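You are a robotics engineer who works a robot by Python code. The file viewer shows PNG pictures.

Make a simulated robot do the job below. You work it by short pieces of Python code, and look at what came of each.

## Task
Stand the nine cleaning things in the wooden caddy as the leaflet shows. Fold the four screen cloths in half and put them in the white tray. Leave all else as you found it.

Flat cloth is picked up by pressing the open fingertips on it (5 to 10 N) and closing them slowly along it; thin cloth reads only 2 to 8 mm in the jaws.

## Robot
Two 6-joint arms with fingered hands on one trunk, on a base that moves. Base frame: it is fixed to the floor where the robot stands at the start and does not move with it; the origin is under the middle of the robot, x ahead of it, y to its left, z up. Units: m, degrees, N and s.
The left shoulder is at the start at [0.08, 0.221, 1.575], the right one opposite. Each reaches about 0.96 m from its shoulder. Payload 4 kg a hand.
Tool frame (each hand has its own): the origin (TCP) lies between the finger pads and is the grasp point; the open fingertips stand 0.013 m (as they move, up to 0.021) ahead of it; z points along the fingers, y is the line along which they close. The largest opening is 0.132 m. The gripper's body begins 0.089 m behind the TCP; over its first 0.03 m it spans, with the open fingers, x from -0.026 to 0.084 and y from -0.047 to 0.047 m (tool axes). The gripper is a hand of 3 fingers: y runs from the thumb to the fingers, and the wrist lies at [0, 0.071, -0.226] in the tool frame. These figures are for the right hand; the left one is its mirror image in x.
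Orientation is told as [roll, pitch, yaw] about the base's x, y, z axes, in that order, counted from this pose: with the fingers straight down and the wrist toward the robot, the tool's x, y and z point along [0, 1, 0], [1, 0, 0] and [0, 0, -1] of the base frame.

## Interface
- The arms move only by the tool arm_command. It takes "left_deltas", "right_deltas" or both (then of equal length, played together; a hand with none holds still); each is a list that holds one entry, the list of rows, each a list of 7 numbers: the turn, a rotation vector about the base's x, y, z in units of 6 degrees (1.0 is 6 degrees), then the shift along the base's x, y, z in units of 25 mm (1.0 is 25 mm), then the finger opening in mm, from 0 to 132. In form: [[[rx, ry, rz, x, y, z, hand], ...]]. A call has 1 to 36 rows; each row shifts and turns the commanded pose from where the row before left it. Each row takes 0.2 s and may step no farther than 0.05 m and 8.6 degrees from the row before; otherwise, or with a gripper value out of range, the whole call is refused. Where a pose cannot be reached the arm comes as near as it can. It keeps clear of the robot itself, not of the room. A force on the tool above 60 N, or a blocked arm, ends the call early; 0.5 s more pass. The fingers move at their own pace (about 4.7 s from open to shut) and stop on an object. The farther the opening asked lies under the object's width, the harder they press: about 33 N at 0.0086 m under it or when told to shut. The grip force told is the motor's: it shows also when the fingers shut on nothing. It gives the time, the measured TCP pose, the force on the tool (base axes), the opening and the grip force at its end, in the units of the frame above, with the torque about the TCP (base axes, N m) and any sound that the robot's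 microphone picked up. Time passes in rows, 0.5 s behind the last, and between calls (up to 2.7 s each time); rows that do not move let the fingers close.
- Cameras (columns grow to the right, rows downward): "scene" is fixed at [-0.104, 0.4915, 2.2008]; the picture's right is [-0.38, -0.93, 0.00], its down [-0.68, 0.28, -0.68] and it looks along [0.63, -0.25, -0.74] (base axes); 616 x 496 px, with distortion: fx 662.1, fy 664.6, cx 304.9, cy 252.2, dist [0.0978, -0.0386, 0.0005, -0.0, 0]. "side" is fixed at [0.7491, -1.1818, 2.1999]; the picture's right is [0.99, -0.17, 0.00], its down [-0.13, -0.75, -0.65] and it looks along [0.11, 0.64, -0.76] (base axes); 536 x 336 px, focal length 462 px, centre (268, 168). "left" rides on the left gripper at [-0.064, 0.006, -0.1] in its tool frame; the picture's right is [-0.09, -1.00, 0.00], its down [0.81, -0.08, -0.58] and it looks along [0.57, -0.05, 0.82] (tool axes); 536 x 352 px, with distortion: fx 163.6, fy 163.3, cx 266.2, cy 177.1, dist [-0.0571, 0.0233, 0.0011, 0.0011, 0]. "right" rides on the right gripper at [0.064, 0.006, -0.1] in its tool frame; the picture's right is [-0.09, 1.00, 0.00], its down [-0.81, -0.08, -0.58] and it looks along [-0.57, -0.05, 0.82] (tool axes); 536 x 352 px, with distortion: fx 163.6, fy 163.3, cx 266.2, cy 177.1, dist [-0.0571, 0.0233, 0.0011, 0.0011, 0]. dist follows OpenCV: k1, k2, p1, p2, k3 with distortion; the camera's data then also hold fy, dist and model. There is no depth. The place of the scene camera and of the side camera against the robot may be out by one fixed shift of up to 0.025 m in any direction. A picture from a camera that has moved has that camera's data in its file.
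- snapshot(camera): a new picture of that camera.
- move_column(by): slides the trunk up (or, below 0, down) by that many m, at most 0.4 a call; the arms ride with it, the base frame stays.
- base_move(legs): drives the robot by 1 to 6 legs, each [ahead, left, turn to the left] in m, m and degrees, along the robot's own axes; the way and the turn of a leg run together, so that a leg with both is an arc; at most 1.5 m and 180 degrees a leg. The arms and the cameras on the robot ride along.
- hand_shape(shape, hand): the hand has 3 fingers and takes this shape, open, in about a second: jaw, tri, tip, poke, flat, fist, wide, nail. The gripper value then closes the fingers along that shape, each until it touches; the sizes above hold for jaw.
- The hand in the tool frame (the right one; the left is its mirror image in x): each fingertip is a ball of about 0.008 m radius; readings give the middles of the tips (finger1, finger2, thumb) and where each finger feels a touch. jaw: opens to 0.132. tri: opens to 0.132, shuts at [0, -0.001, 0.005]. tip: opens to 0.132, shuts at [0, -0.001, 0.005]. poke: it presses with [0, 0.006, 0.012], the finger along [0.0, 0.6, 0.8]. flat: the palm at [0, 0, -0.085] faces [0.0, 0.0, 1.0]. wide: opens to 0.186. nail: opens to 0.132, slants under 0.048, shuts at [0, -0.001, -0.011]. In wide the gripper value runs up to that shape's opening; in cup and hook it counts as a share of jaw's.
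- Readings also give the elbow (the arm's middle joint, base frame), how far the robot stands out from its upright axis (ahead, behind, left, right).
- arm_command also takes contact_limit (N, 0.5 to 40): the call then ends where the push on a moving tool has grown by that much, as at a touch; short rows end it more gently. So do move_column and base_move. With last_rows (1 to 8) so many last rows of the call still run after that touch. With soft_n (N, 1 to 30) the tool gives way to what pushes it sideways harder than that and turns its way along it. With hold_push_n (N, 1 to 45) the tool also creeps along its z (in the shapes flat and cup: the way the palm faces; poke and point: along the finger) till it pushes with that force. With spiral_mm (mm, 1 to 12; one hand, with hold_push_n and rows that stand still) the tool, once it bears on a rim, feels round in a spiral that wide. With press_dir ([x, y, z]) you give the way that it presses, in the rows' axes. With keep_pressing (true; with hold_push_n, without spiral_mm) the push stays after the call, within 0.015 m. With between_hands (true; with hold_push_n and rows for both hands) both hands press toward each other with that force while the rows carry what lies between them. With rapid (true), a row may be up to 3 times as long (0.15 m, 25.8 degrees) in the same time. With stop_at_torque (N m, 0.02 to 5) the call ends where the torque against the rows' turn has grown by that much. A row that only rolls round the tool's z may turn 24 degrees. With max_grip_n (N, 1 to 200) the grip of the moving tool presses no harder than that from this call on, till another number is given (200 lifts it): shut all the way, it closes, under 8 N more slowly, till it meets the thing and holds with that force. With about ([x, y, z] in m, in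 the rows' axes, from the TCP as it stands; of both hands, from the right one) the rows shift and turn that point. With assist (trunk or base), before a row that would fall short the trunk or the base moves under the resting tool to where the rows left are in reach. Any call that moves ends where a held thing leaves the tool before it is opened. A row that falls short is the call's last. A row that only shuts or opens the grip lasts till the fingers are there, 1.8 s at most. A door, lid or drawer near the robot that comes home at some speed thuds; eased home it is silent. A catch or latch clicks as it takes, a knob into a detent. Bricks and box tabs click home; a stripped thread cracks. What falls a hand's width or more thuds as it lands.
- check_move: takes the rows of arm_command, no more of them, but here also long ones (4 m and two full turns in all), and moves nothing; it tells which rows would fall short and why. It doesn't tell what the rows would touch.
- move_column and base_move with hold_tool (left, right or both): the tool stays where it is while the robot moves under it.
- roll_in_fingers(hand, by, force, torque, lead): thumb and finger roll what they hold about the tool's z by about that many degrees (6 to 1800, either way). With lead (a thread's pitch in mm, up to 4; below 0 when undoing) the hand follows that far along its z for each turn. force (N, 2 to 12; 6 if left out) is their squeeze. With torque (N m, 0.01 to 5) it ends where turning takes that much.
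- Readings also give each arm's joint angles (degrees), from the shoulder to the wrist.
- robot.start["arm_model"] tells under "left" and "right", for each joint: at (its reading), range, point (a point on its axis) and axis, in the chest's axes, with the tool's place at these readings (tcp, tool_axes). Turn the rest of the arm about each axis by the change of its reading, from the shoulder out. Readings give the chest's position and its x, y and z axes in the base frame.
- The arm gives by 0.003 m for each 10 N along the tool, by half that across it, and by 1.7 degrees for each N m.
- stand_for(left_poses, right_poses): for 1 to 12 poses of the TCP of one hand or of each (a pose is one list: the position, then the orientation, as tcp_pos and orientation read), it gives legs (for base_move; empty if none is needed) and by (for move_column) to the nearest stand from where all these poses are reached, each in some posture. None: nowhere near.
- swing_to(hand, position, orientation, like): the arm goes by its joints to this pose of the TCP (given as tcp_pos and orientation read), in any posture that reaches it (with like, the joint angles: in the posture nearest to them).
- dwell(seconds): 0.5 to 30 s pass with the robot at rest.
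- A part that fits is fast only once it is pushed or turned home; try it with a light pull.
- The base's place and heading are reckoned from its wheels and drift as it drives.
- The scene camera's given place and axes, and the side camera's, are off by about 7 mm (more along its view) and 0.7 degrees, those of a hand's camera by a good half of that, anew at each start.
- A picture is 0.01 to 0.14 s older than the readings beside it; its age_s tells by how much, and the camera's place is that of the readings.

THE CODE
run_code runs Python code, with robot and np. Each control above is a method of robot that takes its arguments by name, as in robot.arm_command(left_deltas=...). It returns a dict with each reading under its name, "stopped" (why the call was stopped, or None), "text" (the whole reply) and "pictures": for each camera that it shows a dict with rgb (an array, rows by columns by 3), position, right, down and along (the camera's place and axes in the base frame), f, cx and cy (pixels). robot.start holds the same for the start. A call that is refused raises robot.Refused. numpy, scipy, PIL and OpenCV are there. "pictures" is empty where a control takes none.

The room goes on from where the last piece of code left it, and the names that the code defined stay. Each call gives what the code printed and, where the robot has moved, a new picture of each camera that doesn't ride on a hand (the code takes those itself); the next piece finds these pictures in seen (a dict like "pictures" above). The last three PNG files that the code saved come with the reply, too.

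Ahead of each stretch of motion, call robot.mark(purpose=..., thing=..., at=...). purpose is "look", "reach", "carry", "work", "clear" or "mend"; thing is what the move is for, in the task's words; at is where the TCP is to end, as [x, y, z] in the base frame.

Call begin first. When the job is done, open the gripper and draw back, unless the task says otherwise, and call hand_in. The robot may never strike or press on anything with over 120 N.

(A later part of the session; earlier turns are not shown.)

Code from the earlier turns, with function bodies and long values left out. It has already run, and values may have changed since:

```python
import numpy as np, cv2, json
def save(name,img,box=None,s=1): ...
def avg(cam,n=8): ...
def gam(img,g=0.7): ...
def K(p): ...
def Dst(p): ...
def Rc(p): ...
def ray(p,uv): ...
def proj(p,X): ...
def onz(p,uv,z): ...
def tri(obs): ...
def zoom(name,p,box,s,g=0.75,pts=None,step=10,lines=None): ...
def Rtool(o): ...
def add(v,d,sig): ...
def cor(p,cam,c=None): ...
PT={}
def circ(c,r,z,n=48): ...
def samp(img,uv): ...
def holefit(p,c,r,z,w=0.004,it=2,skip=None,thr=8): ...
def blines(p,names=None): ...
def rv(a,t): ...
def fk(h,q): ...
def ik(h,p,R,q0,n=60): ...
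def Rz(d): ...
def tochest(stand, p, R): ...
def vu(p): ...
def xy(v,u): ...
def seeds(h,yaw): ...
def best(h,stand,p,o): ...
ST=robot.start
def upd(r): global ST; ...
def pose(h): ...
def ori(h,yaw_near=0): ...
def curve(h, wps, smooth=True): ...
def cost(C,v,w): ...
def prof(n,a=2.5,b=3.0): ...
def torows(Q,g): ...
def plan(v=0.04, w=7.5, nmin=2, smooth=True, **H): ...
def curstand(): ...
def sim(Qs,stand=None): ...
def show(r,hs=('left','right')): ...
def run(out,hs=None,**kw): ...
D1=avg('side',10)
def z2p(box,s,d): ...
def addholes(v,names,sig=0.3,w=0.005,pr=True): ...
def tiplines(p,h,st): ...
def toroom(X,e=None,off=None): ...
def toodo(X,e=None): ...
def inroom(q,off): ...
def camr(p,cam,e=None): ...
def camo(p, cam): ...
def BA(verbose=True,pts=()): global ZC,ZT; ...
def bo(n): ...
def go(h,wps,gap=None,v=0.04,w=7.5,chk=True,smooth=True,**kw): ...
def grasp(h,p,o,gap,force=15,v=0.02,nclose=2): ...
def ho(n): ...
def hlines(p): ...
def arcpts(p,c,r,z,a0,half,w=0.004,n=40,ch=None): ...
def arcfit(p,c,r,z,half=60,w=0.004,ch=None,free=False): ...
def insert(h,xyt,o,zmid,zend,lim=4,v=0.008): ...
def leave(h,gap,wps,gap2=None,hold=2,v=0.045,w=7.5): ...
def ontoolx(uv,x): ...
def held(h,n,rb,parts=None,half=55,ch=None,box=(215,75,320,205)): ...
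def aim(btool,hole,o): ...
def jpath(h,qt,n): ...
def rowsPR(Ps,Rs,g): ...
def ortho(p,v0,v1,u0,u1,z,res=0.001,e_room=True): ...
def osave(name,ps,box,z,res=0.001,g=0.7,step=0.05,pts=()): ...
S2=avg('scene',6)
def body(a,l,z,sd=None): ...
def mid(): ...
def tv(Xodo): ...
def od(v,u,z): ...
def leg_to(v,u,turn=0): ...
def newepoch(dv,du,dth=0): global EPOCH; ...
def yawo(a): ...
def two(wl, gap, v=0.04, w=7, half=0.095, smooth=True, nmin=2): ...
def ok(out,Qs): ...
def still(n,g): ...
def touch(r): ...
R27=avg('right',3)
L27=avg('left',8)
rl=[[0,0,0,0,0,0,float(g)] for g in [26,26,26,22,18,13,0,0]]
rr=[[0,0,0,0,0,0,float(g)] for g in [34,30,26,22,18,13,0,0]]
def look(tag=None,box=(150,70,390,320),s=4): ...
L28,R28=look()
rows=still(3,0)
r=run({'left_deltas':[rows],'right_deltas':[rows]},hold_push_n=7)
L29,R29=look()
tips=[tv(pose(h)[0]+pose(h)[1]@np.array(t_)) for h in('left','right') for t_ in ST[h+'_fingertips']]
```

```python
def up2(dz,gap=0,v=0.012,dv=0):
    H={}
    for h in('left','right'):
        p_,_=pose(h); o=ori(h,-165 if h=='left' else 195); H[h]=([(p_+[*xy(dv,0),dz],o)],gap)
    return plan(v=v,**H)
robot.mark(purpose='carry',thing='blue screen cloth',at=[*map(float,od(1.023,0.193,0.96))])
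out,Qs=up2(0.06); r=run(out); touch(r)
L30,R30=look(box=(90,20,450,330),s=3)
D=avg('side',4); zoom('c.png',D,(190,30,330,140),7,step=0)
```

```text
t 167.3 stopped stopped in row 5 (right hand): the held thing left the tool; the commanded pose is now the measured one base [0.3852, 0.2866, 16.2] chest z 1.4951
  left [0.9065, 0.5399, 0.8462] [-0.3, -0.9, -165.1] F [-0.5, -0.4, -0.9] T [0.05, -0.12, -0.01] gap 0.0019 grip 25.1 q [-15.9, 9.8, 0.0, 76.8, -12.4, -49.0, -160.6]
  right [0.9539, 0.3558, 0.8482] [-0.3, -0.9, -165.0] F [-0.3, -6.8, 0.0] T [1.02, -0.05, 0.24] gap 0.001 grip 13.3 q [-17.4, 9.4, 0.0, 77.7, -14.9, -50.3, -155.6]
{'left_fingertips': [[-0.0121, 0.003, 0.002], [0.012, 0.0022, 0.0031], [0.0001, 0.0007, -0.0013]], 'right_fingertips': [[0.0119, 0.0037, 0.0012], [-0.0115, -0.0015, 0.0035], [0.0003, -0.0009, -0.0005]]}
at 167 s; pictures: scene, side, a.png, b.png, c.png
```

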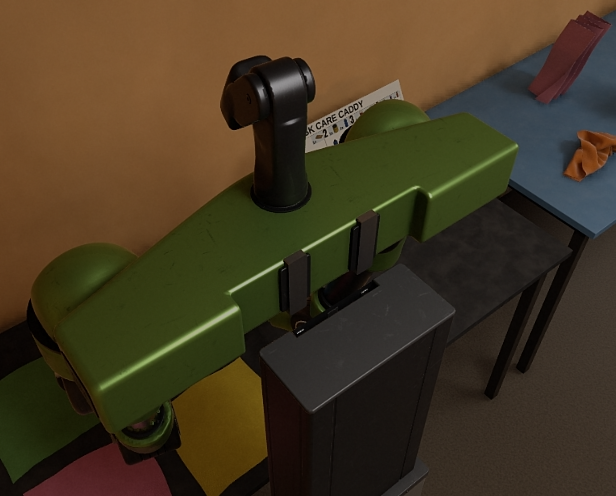

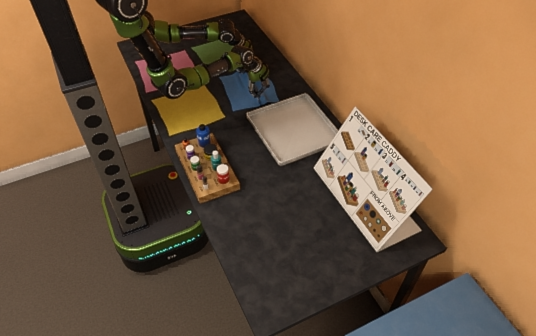

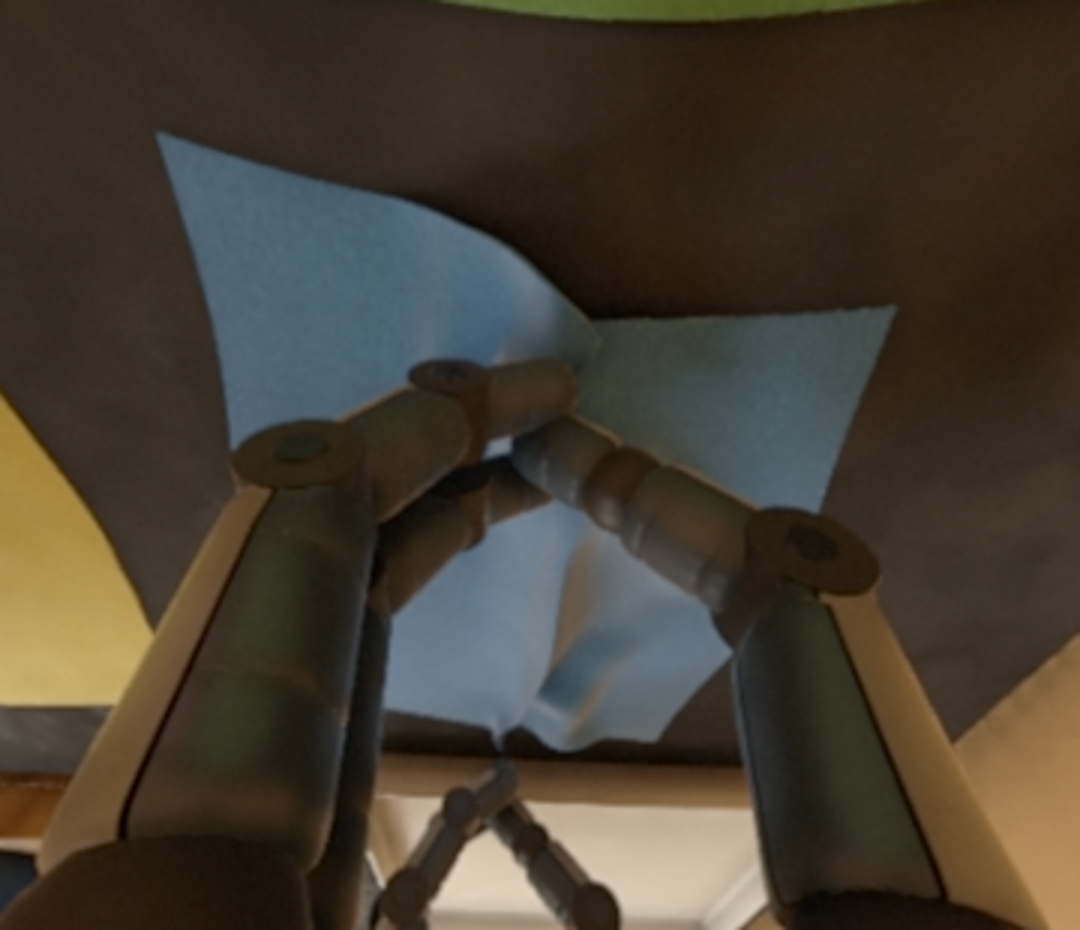

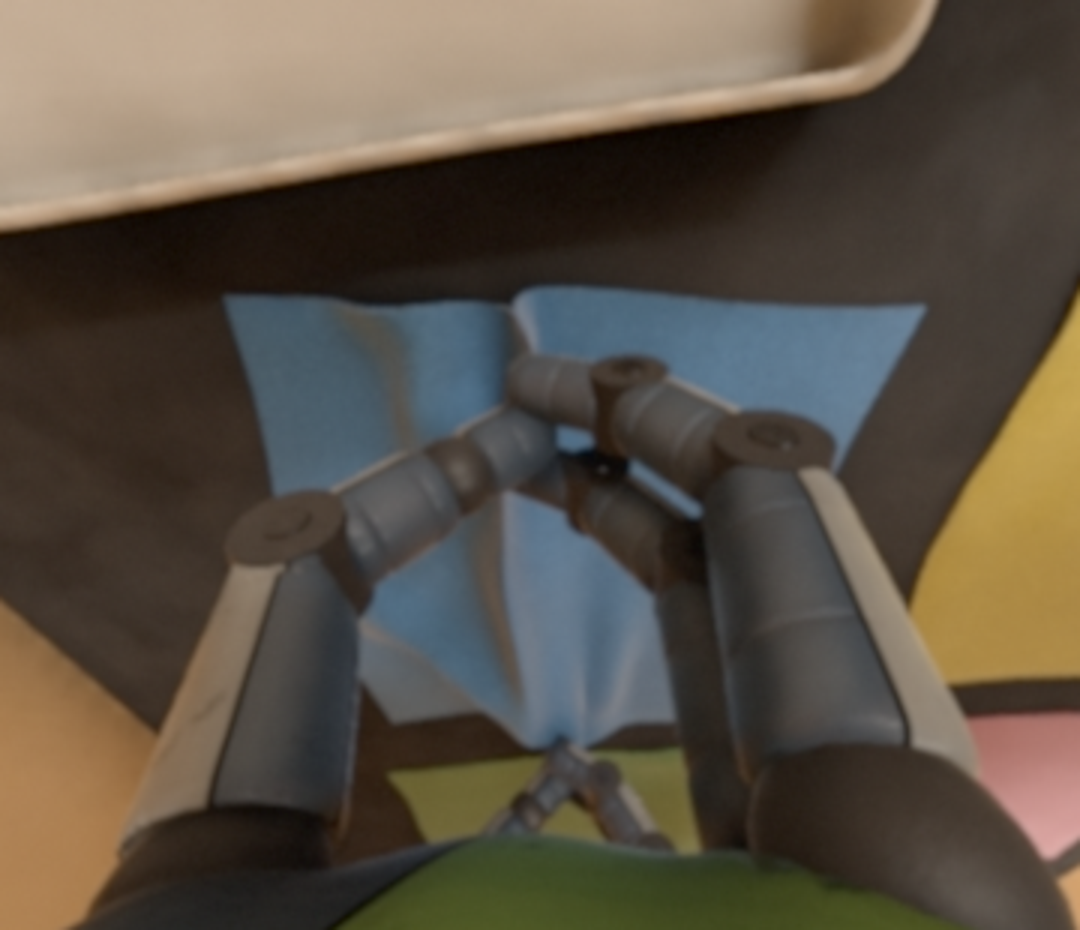

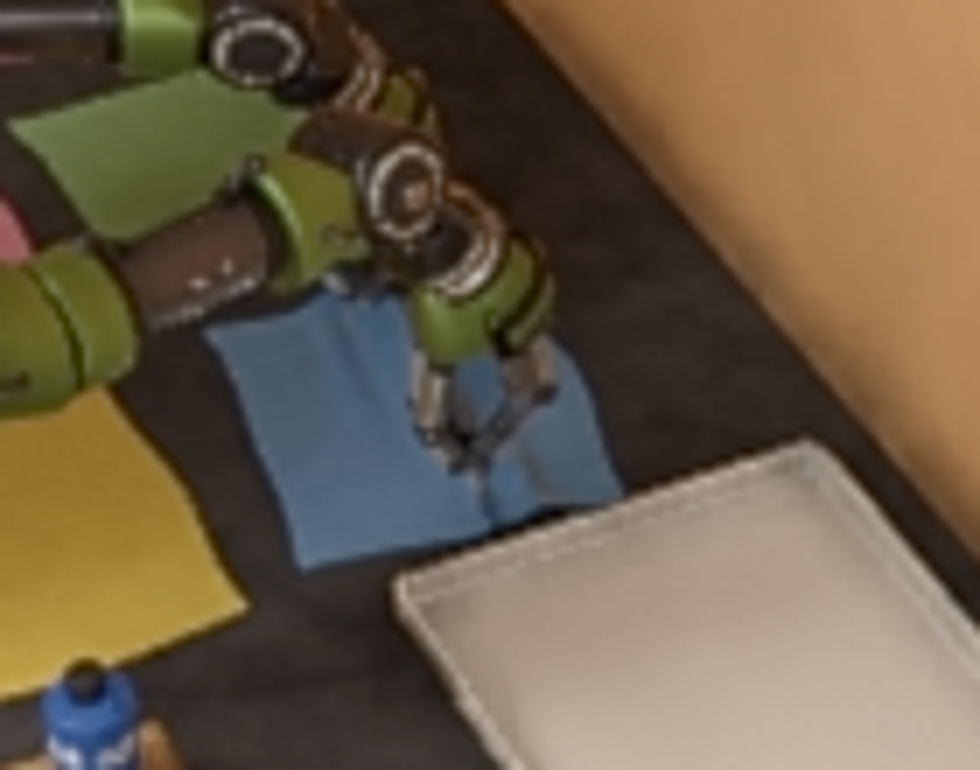

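```python
robot.mark(purpose='mend',thing='blue screen cloth',at=[*map(float,od(1.02,0.193,0.815))])
r=run({'left_deltas':[still(2,56)],'right_deltas':[still(2,56)]}); touch(r)
L31,R31=look(box=(90,20,450,330),s=3)
tips=[tv(pose(h)[0]+pose(h)[1]@np.array(t_)) for h in('left','right') for t_ in ST[h+'_fingertips']]
osave('c.png',[camr(L31,'left'),camr(R31,'right')],(0.85,1.20,0.02,0.37),ZT+0.002,res=0.0005,pts=[vu(PT[k]) for k in PT if k.startswith('t_b')]+tips)
```

```text
t 168.9 stopped None base [0.3852, 0.2866, 16.2] chest z 1.4951
  left [0.9061, 0.5396, 0.8461] [-0.3, -0.9, -165.1] F [-0.3, -0.4, -0.3] T [0.05, -0.07, -0.02] gap 0.0557 grip 0.1 q [-15.9, 9.8, 0.0, 76.8, -12.5, -49.0, -160.5]
  right [0.9539, 0.3559, 0.8482] [-0.3, -0.9, -165.0] F [0.1, -6.5, 0.3] T [0.97, 0.03, 0.23] gap 0.0562 grip 0.0 q [-17.4, 9.4, 0.0, 77.7, -14.9, -50.3, -155.6]
{'left_mean force': [-0.09, -0.2, -0.41], 'left_fingertips': [[-0.0119, 0.035, 0.0058], [0.0121, 0.0359, 0.0052], [0.0, -0.0371, 0.0034]], 'right_mean force': [0.06, -6.69, 0.32], 'right_fingertips': [[0.0123, 0.0366, 0.004], [-0.0122, 0.0359, 0.0054], [0.0004, -0.037, 0.0034]]}
at 169 s; pictures: scene, side, a.png, b.png, c.png
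```

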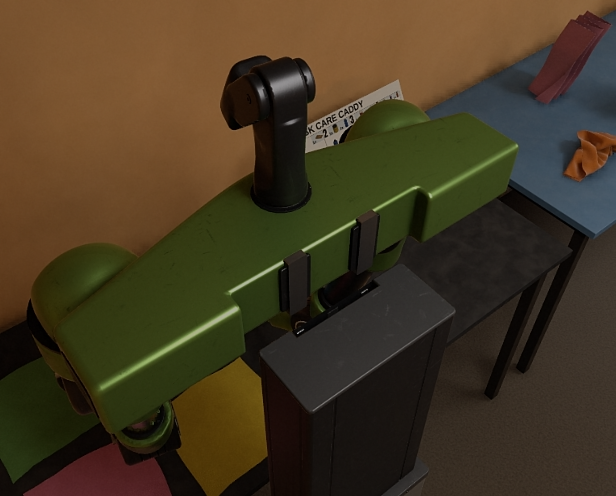

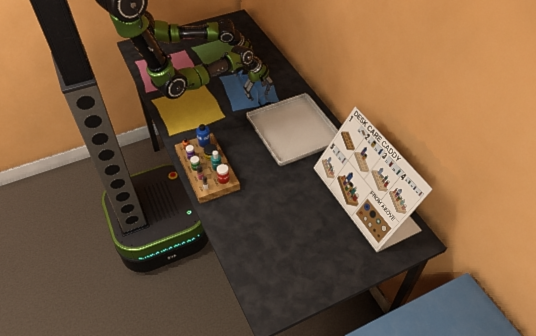

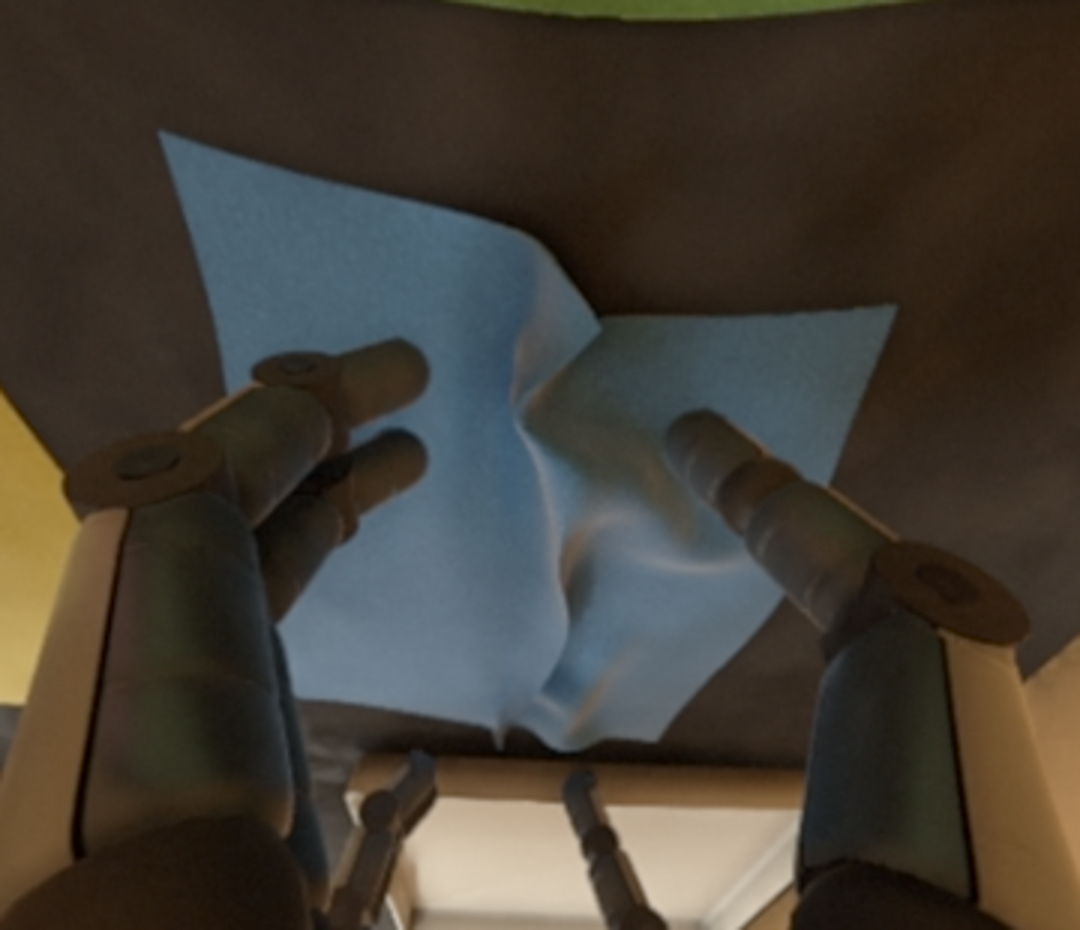

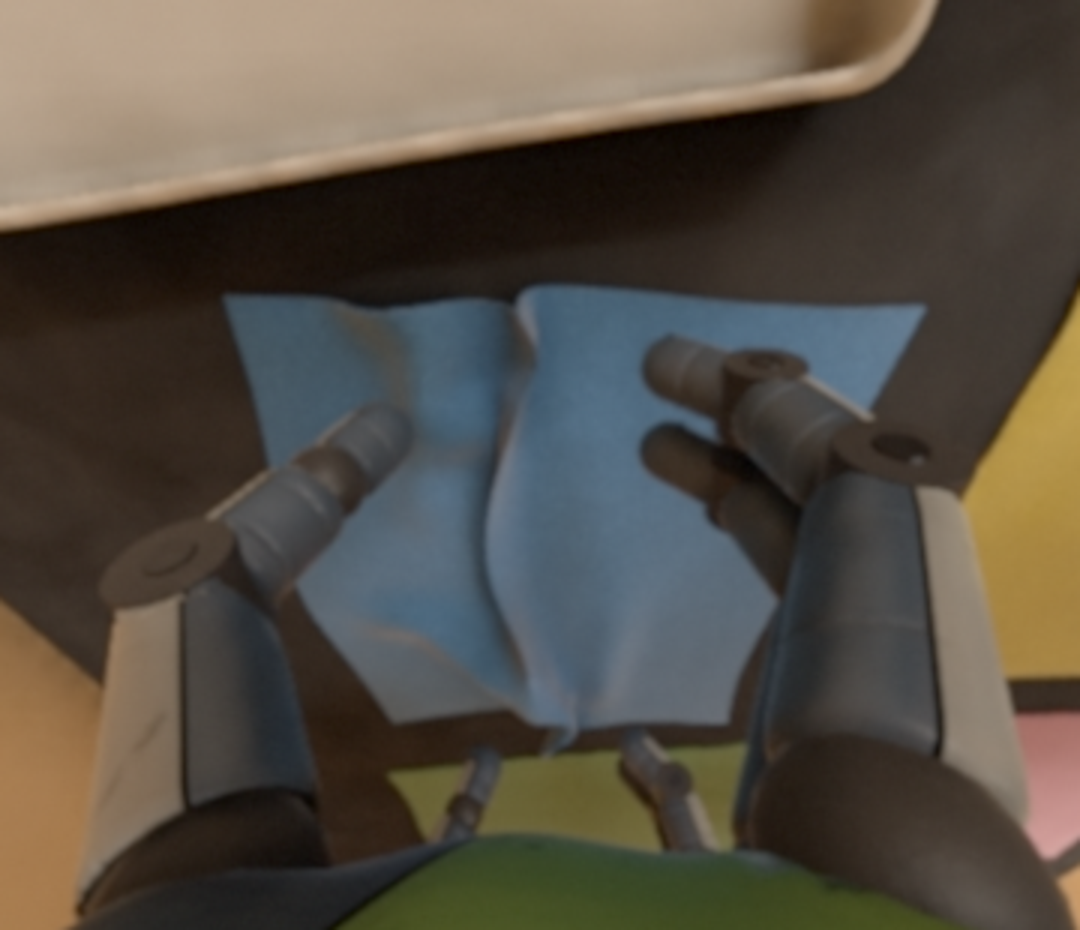

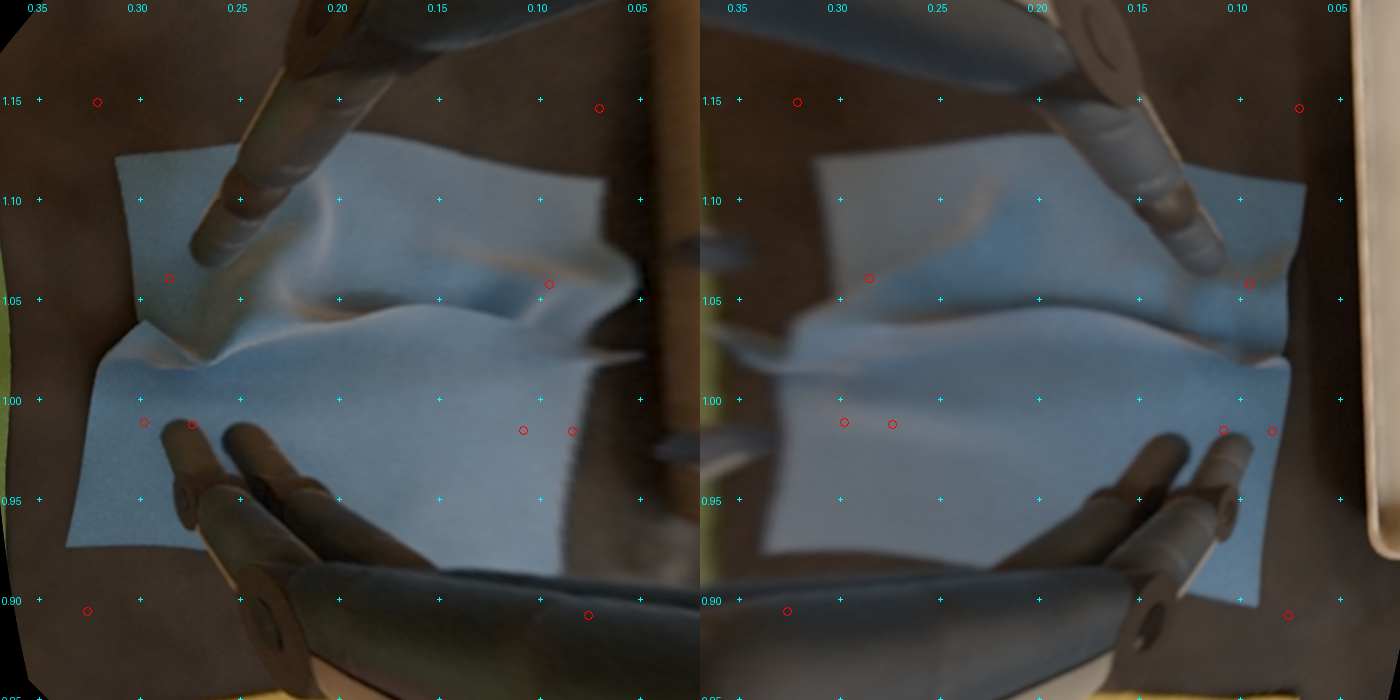

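```python
def hw(h,v,u,z,a=15,pt=0): return (od(v,u,z),[0,pt,yawo(a)+(-180 if h=='left' else 180)])
out,Qs=plan(v=0.008,nmin=6,left=([hw('left',1.026,0.285,0.835,14.4,-1),hw('left',1.026,0.285,0.8165,14.4,-1)],28),right=([hw('right',1.012,0.107,0.835,14.4,-1),hw('right',1.012,0.107,0.8165,14.4,-1)],35))
ok(out,Qs); r=run(out)
r=run({'left_deltas':[still(5,28)+still(3,0)],'right_deltas':[still(5,35)+still(3,0)]},hold_push_n=6); touch(r)
L32,R32=look()
```

```text
t 171.8 stopped None base [0.3852, 0.2866, 16.2] chest z 1.4951
  left [0.9087, 0.539, 0.8164] [-0.3, -0.9, -165.1] F [0.0, -0.2, 0.3] T [0.04, -0.03, 0.0] gap 0.0271 grip 0.1 q [-16.0, 11.4, 0.0, 69.7, -13.7, -43.6, -158.7]
  right [0.9421, 0.3642, 0.8167] [-0.3, -0.9, -165.0] F [0.0, -6.9, 1.5] T [1.03, 0.02, 0.26] gap 0.0348 grip 0.1 q [-19.2, 9.7, 0.0, 72.0, -17.6, -45.6, -151.3]
t 176.3 stopped None base [0.3851, 0.2866, 16.2] chest z 1.4952
  left [0.9082, 0.5388, 0.8138] [0.1, -1.1, -165.1] F [-3.1, -1.4, 6.6] T [0.1, -0.01, 0.04] gap 0.0072 grip 25.0 q [-15.8, 11.8, 0.0, 68.6, -13.2, -43.1, -158.9]
  right [0.9421, 0.3634, 0.8136] [0.1, -1.0, -165.0] F [-1.6, -6.2, 6.2] T [1.02, -0.05, 0.26] gap 0.0065 grip 24.4 q [-19.2, 10.2, 0.0, 70.7, -18.1, -45.1, -150.9]
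{'left_mean force': [-0.96, -0.31, 5.45], 'left_fingertips': [[-0.012, -0.0001, 0.0035], [0.0117, -0.0004, 0.0023], [0.0003, -0.013, 0.0005]], 'right_mean force': [-0.23, -6.4, 5.02], 'right_fingertips': [[0.0115, -0.0024, 0.0015], [-0.0118, -0.0043, 0.0023], [0.0, -0.0145, 0.0013]]}
at 177 s; pictures: scene, side, a.png, b.png
```

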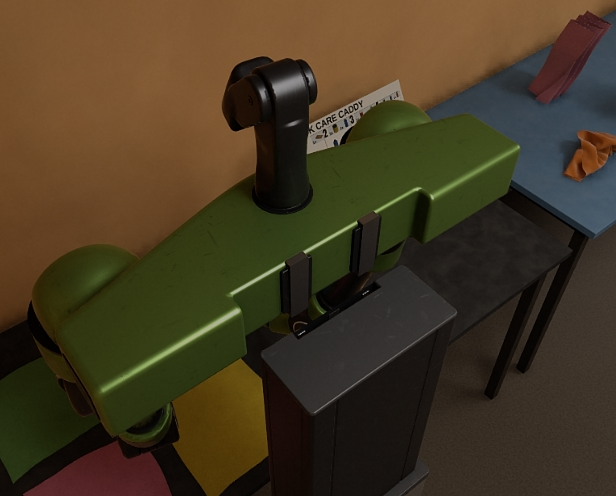

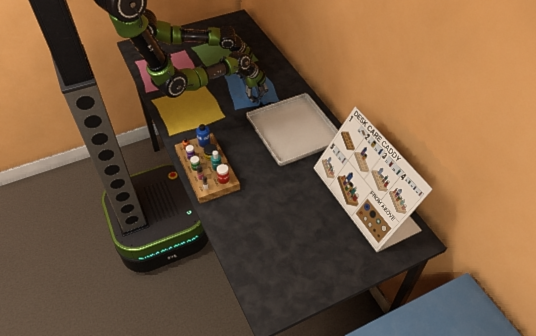

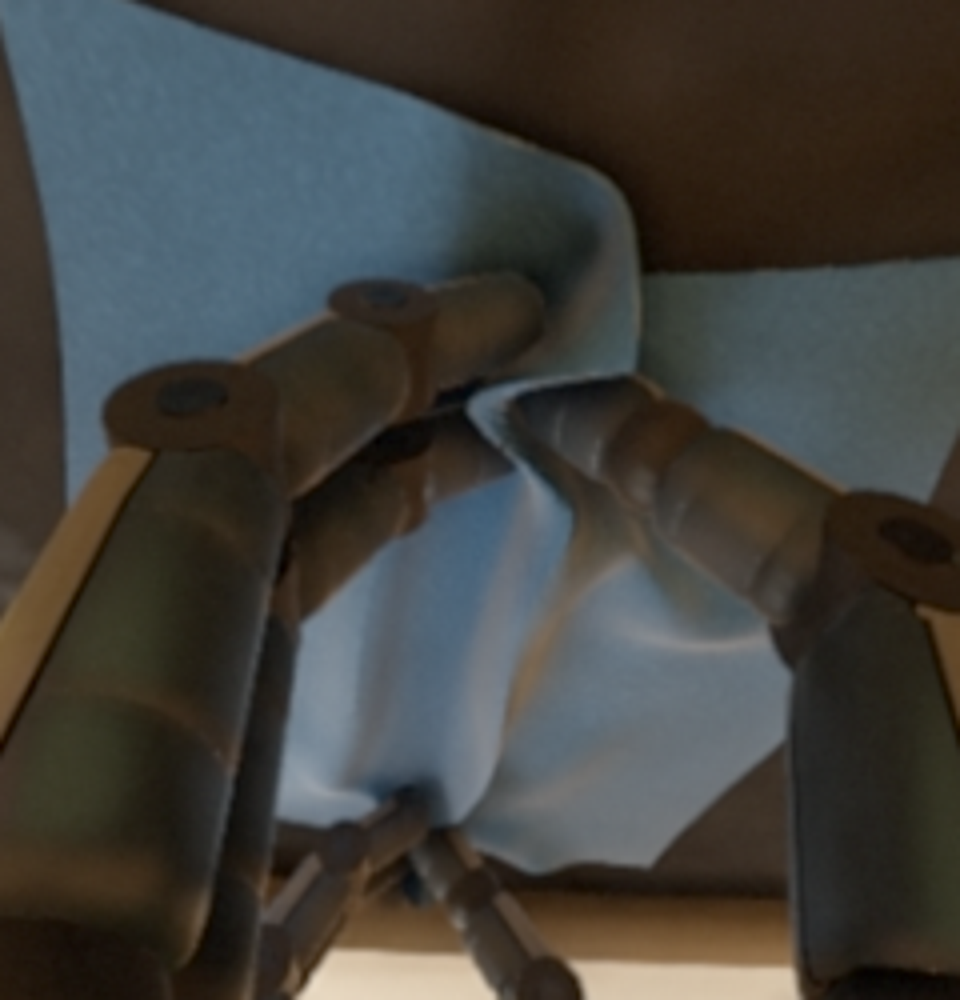

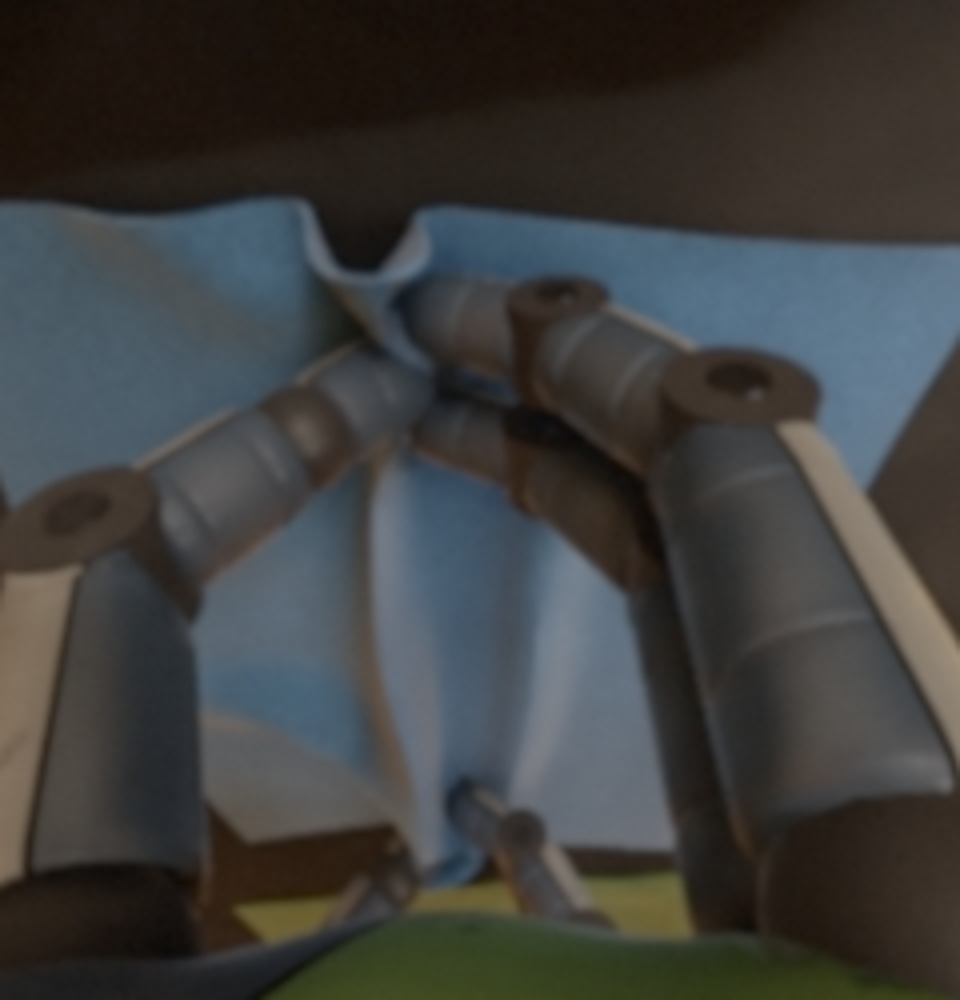

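```python
robot.mark(purpose='carry',thing='blue screen cloth',at=[*map(float,od(1.023,0.195,0.965))])
out,Qs=plan(v=0.016,left=([hw('left',1.025,0.286,0.86,15,0),hw('left',1.022,0.287,0.965,15,0)],0),right=([hw('right',1.014,0.106,0.86,15,0),hw('right',1.022,0.104,0.965,15,0)],0))
ok(out,Qs); r=run(out); touch(r)
L33,R33=look(box=(90,20,450,330),s=3)
D=avg('side',4); zoom('c.png',D,(190,20,330,130),7,step=0)
```

```text
t 179.9 stopped None base [0.3852, 0.2866, 16.2] chest z 1.4951
  left [0.905, 0.54, 0.9624] [-0.1, 0.0, -164.6] F [0.2, -1.4, -0.9] T [-0.06, -0.06, -0.04] gap 0.0067 grip 25.6 q [-16.0, 9.0, 0.0, 97.1, -10.6, -67.4, -164.2]
  right [0.9529, 0.3646, 0.9632] [-0.2, 0.1, -164.5] F [-0.7, -4.7, 0.0] T [0.99, -0.05, 0.25] gap 0.0062 grip 25.4 q [-18.6, 9.4, 0.0, 96.7, -13.1, -68.0, -159.9]
{'left_fingertips': [[-0.0122, -0.0003, 0.0027], [0.0117, -0.0004, 0.0023], [0.0003, -0.013, 0.0005]], 'right_fingertips': [[0.0115, -0.0024, 0.0015], [-0.0118, -0.0043, 0.0023], [0.0, -0.0145, 0.0013]]}
at 181 s; pictures: scene, side, a.png, b.png, c.png
```

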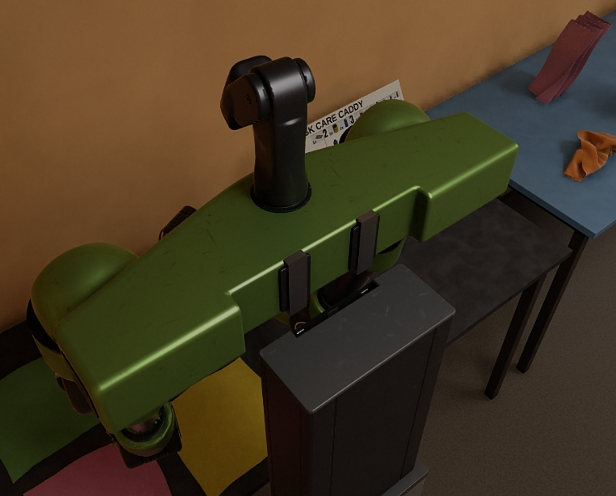

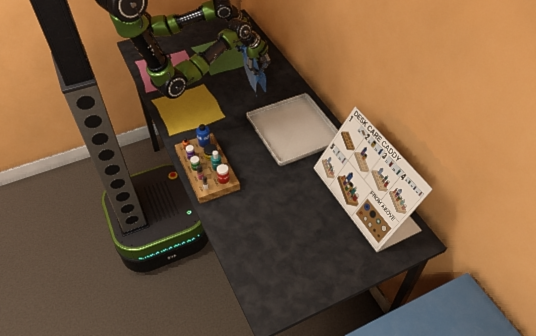

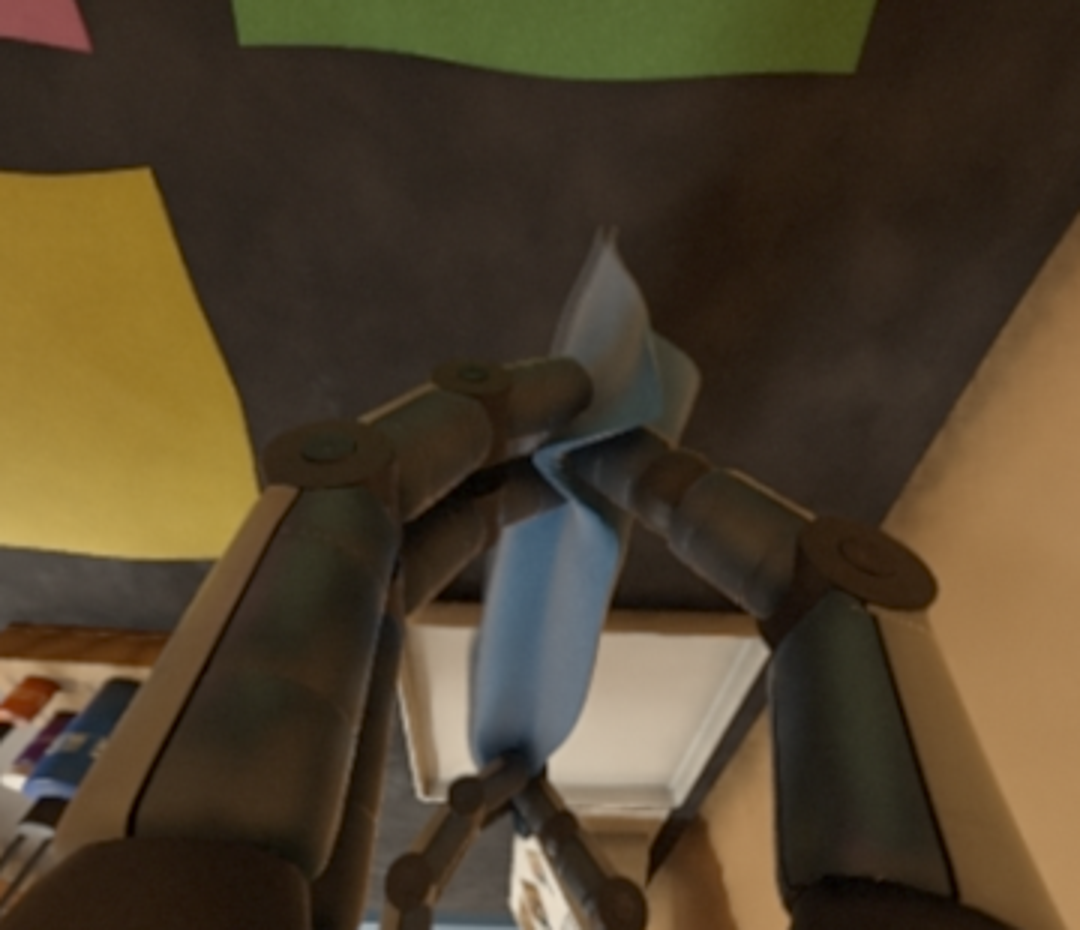

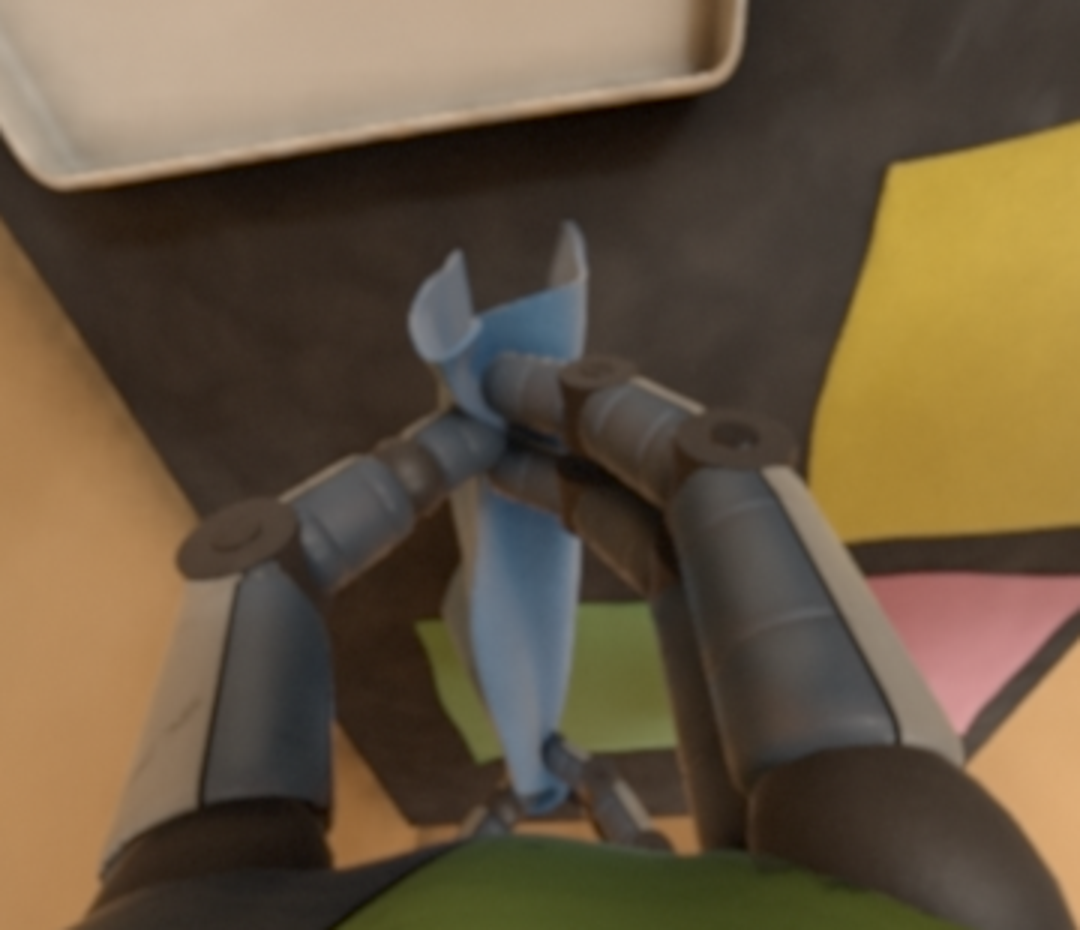

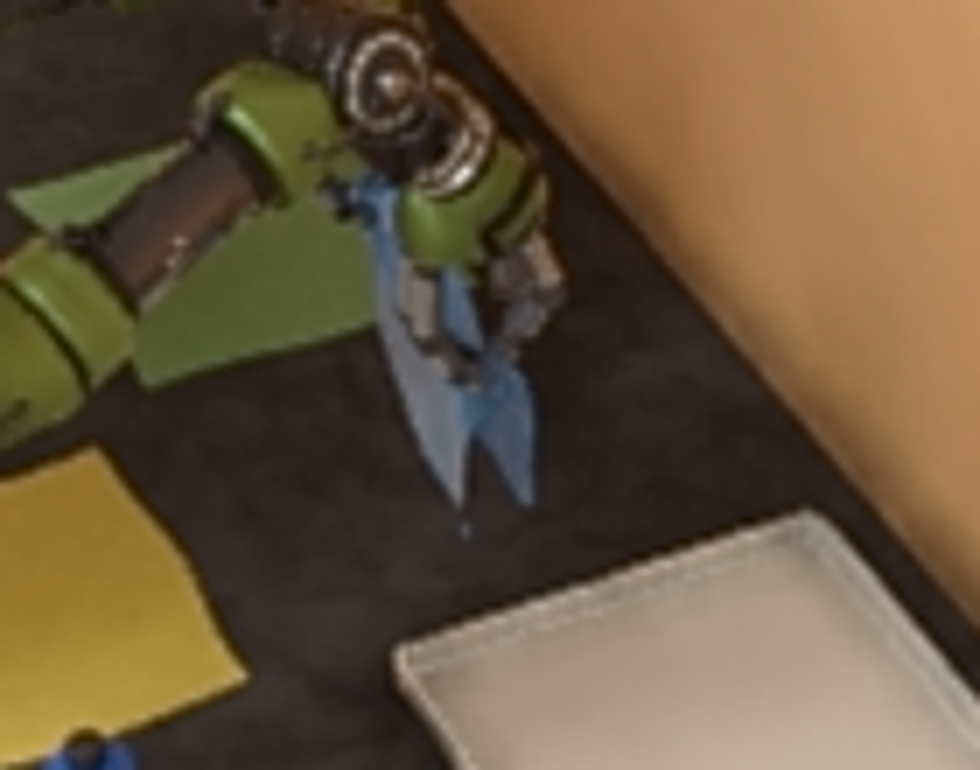

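```python
pR=camr(R33,'right'); pL=camr(L33,'left'); pD=camr(D,'side')
for nm,a,b in[('near',(279.5,93.5),(255.9,96.2)),('far',(242.2,102.8),(265.5,91.9))]:
    X,e=tri([(pR,a),(pD,b)]); print(nm,vu(X).round(3),X[2].round(3),e)
for uv in[(291.8,95.5),(322.8,145.5)]:
    print([ (vu(X).round(3).tolist(),z) for z in(0.84,0.86,0.88) for X in[onz(pL,uv,z)]])
L33=avg('left',8); zoom('a.png',L33,(240,80,340,210),9,step=0,g=.6)
```

```text
near [1.003 0.076] 0.858 [0.0, 0.0]
far [1.049 0.081] 0.862 [0.002, 0.002]
[([1.049, 0.315], 0.84), ([1.046, 0.318], 0.86), ([1.043, 0.32], 0.88)]
[([1.105, 0.254], 0.84), ([1.097, 0.262], 0.86), ([1.089, 0.27], 0.88)]
at 181 s; pictures: a.png
```

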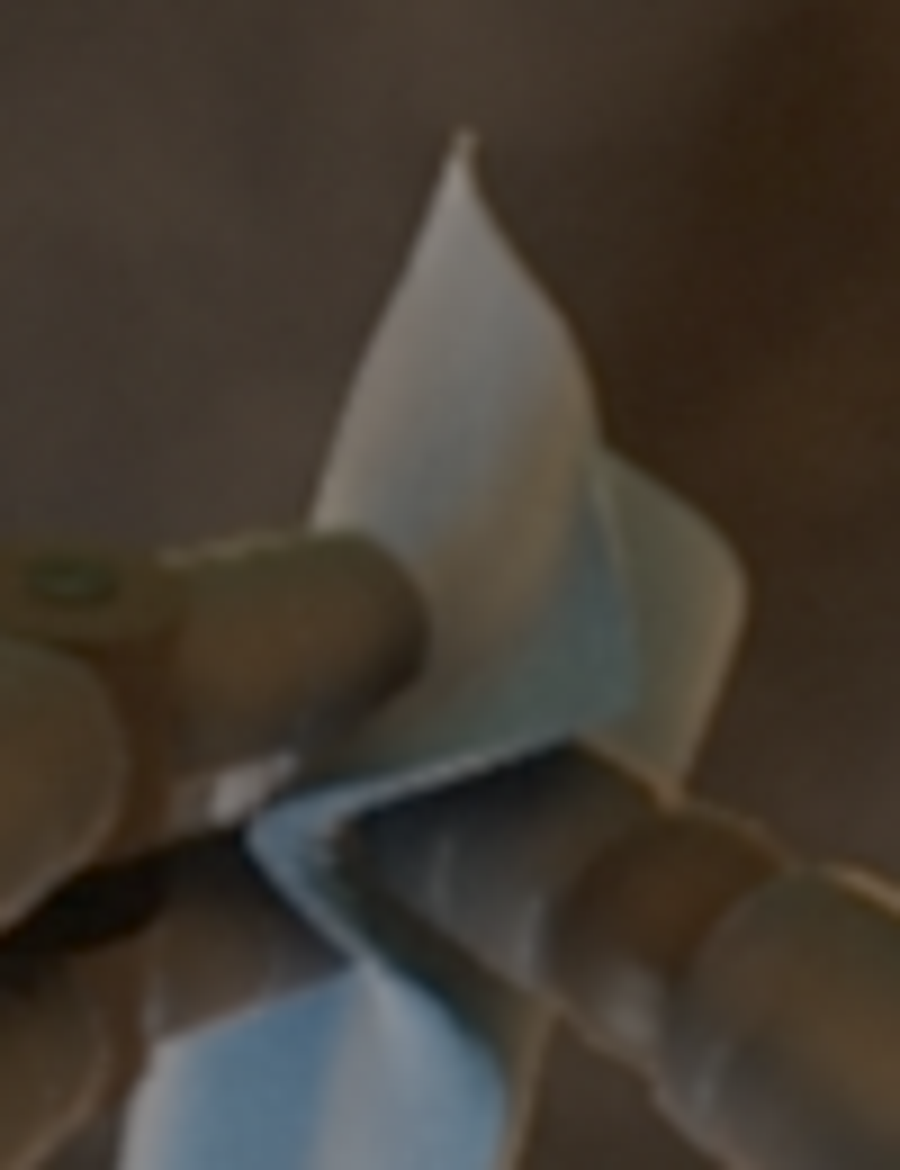

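```python
lg=leg_to(1.035,-0.115); print(lg)
robot.mark(purpose='carry',thing='blue screen cloth',at=[*map(float,od(1.035,-0.115,0.963))])
r=upd(robot.base_move(legs=[lg])); show(r); print(tv(pose('left')[0]),tv(pose('right')[0]))
L34=avg('left',3); R34=avg('right',3); D=avg('side',4)
TR=[(0.9365,0.034),(1.238,0.041),(1.246,-0.279),(0.945,-0.287)]
osave('a.png',[camr(L34,'left'),camr(R34,'right')],(0.86,1.30,-0.36,0.10),ZT+0.025,res=0.0007,pts=TR)
osave('b.png',[camr(S2,'scene'),camr(D1,'side')],(0.86,1.30,-0.36,0.10),ZT+0.025,res=0.0007,pts=TR)
zoom('c.png',D,(220,50,360,180),7,step=0)
```

```text
[0.008345505127408021, -0.3104464455327266, 0.0]
t 183.4 stopped None base [0.4751, -0.0132, 15.8] chest z 1.4951
  left [0.9998, 0.2417, 0.9627] [-0.1, 0.0, -164.9] F [0.3, -2.1, -0.5] T [0.0, -0.05, -0.02] gap 0.0067 grip 24.6 q [-15.9, 9.0, 0.0, 97.1, -10.6, -67.4, -164.3]
  right [1.0467, 0.0658, 0.9628] [-0.2, 0.1, -164.8] F [-0.4, -4.4, 0.6] T [1.0, 0.01, 0.26] gap 0.0062 grip 24.7 q [-18.6, 9.4, 0.0, 96.6, -13.2, -68.0, -159.9]
[ 1.03474145 -0.02655335] [ 1.03316263 -0.20859161]
at 184 s; pictures: scene, side, a.png, b.png, c.png
```

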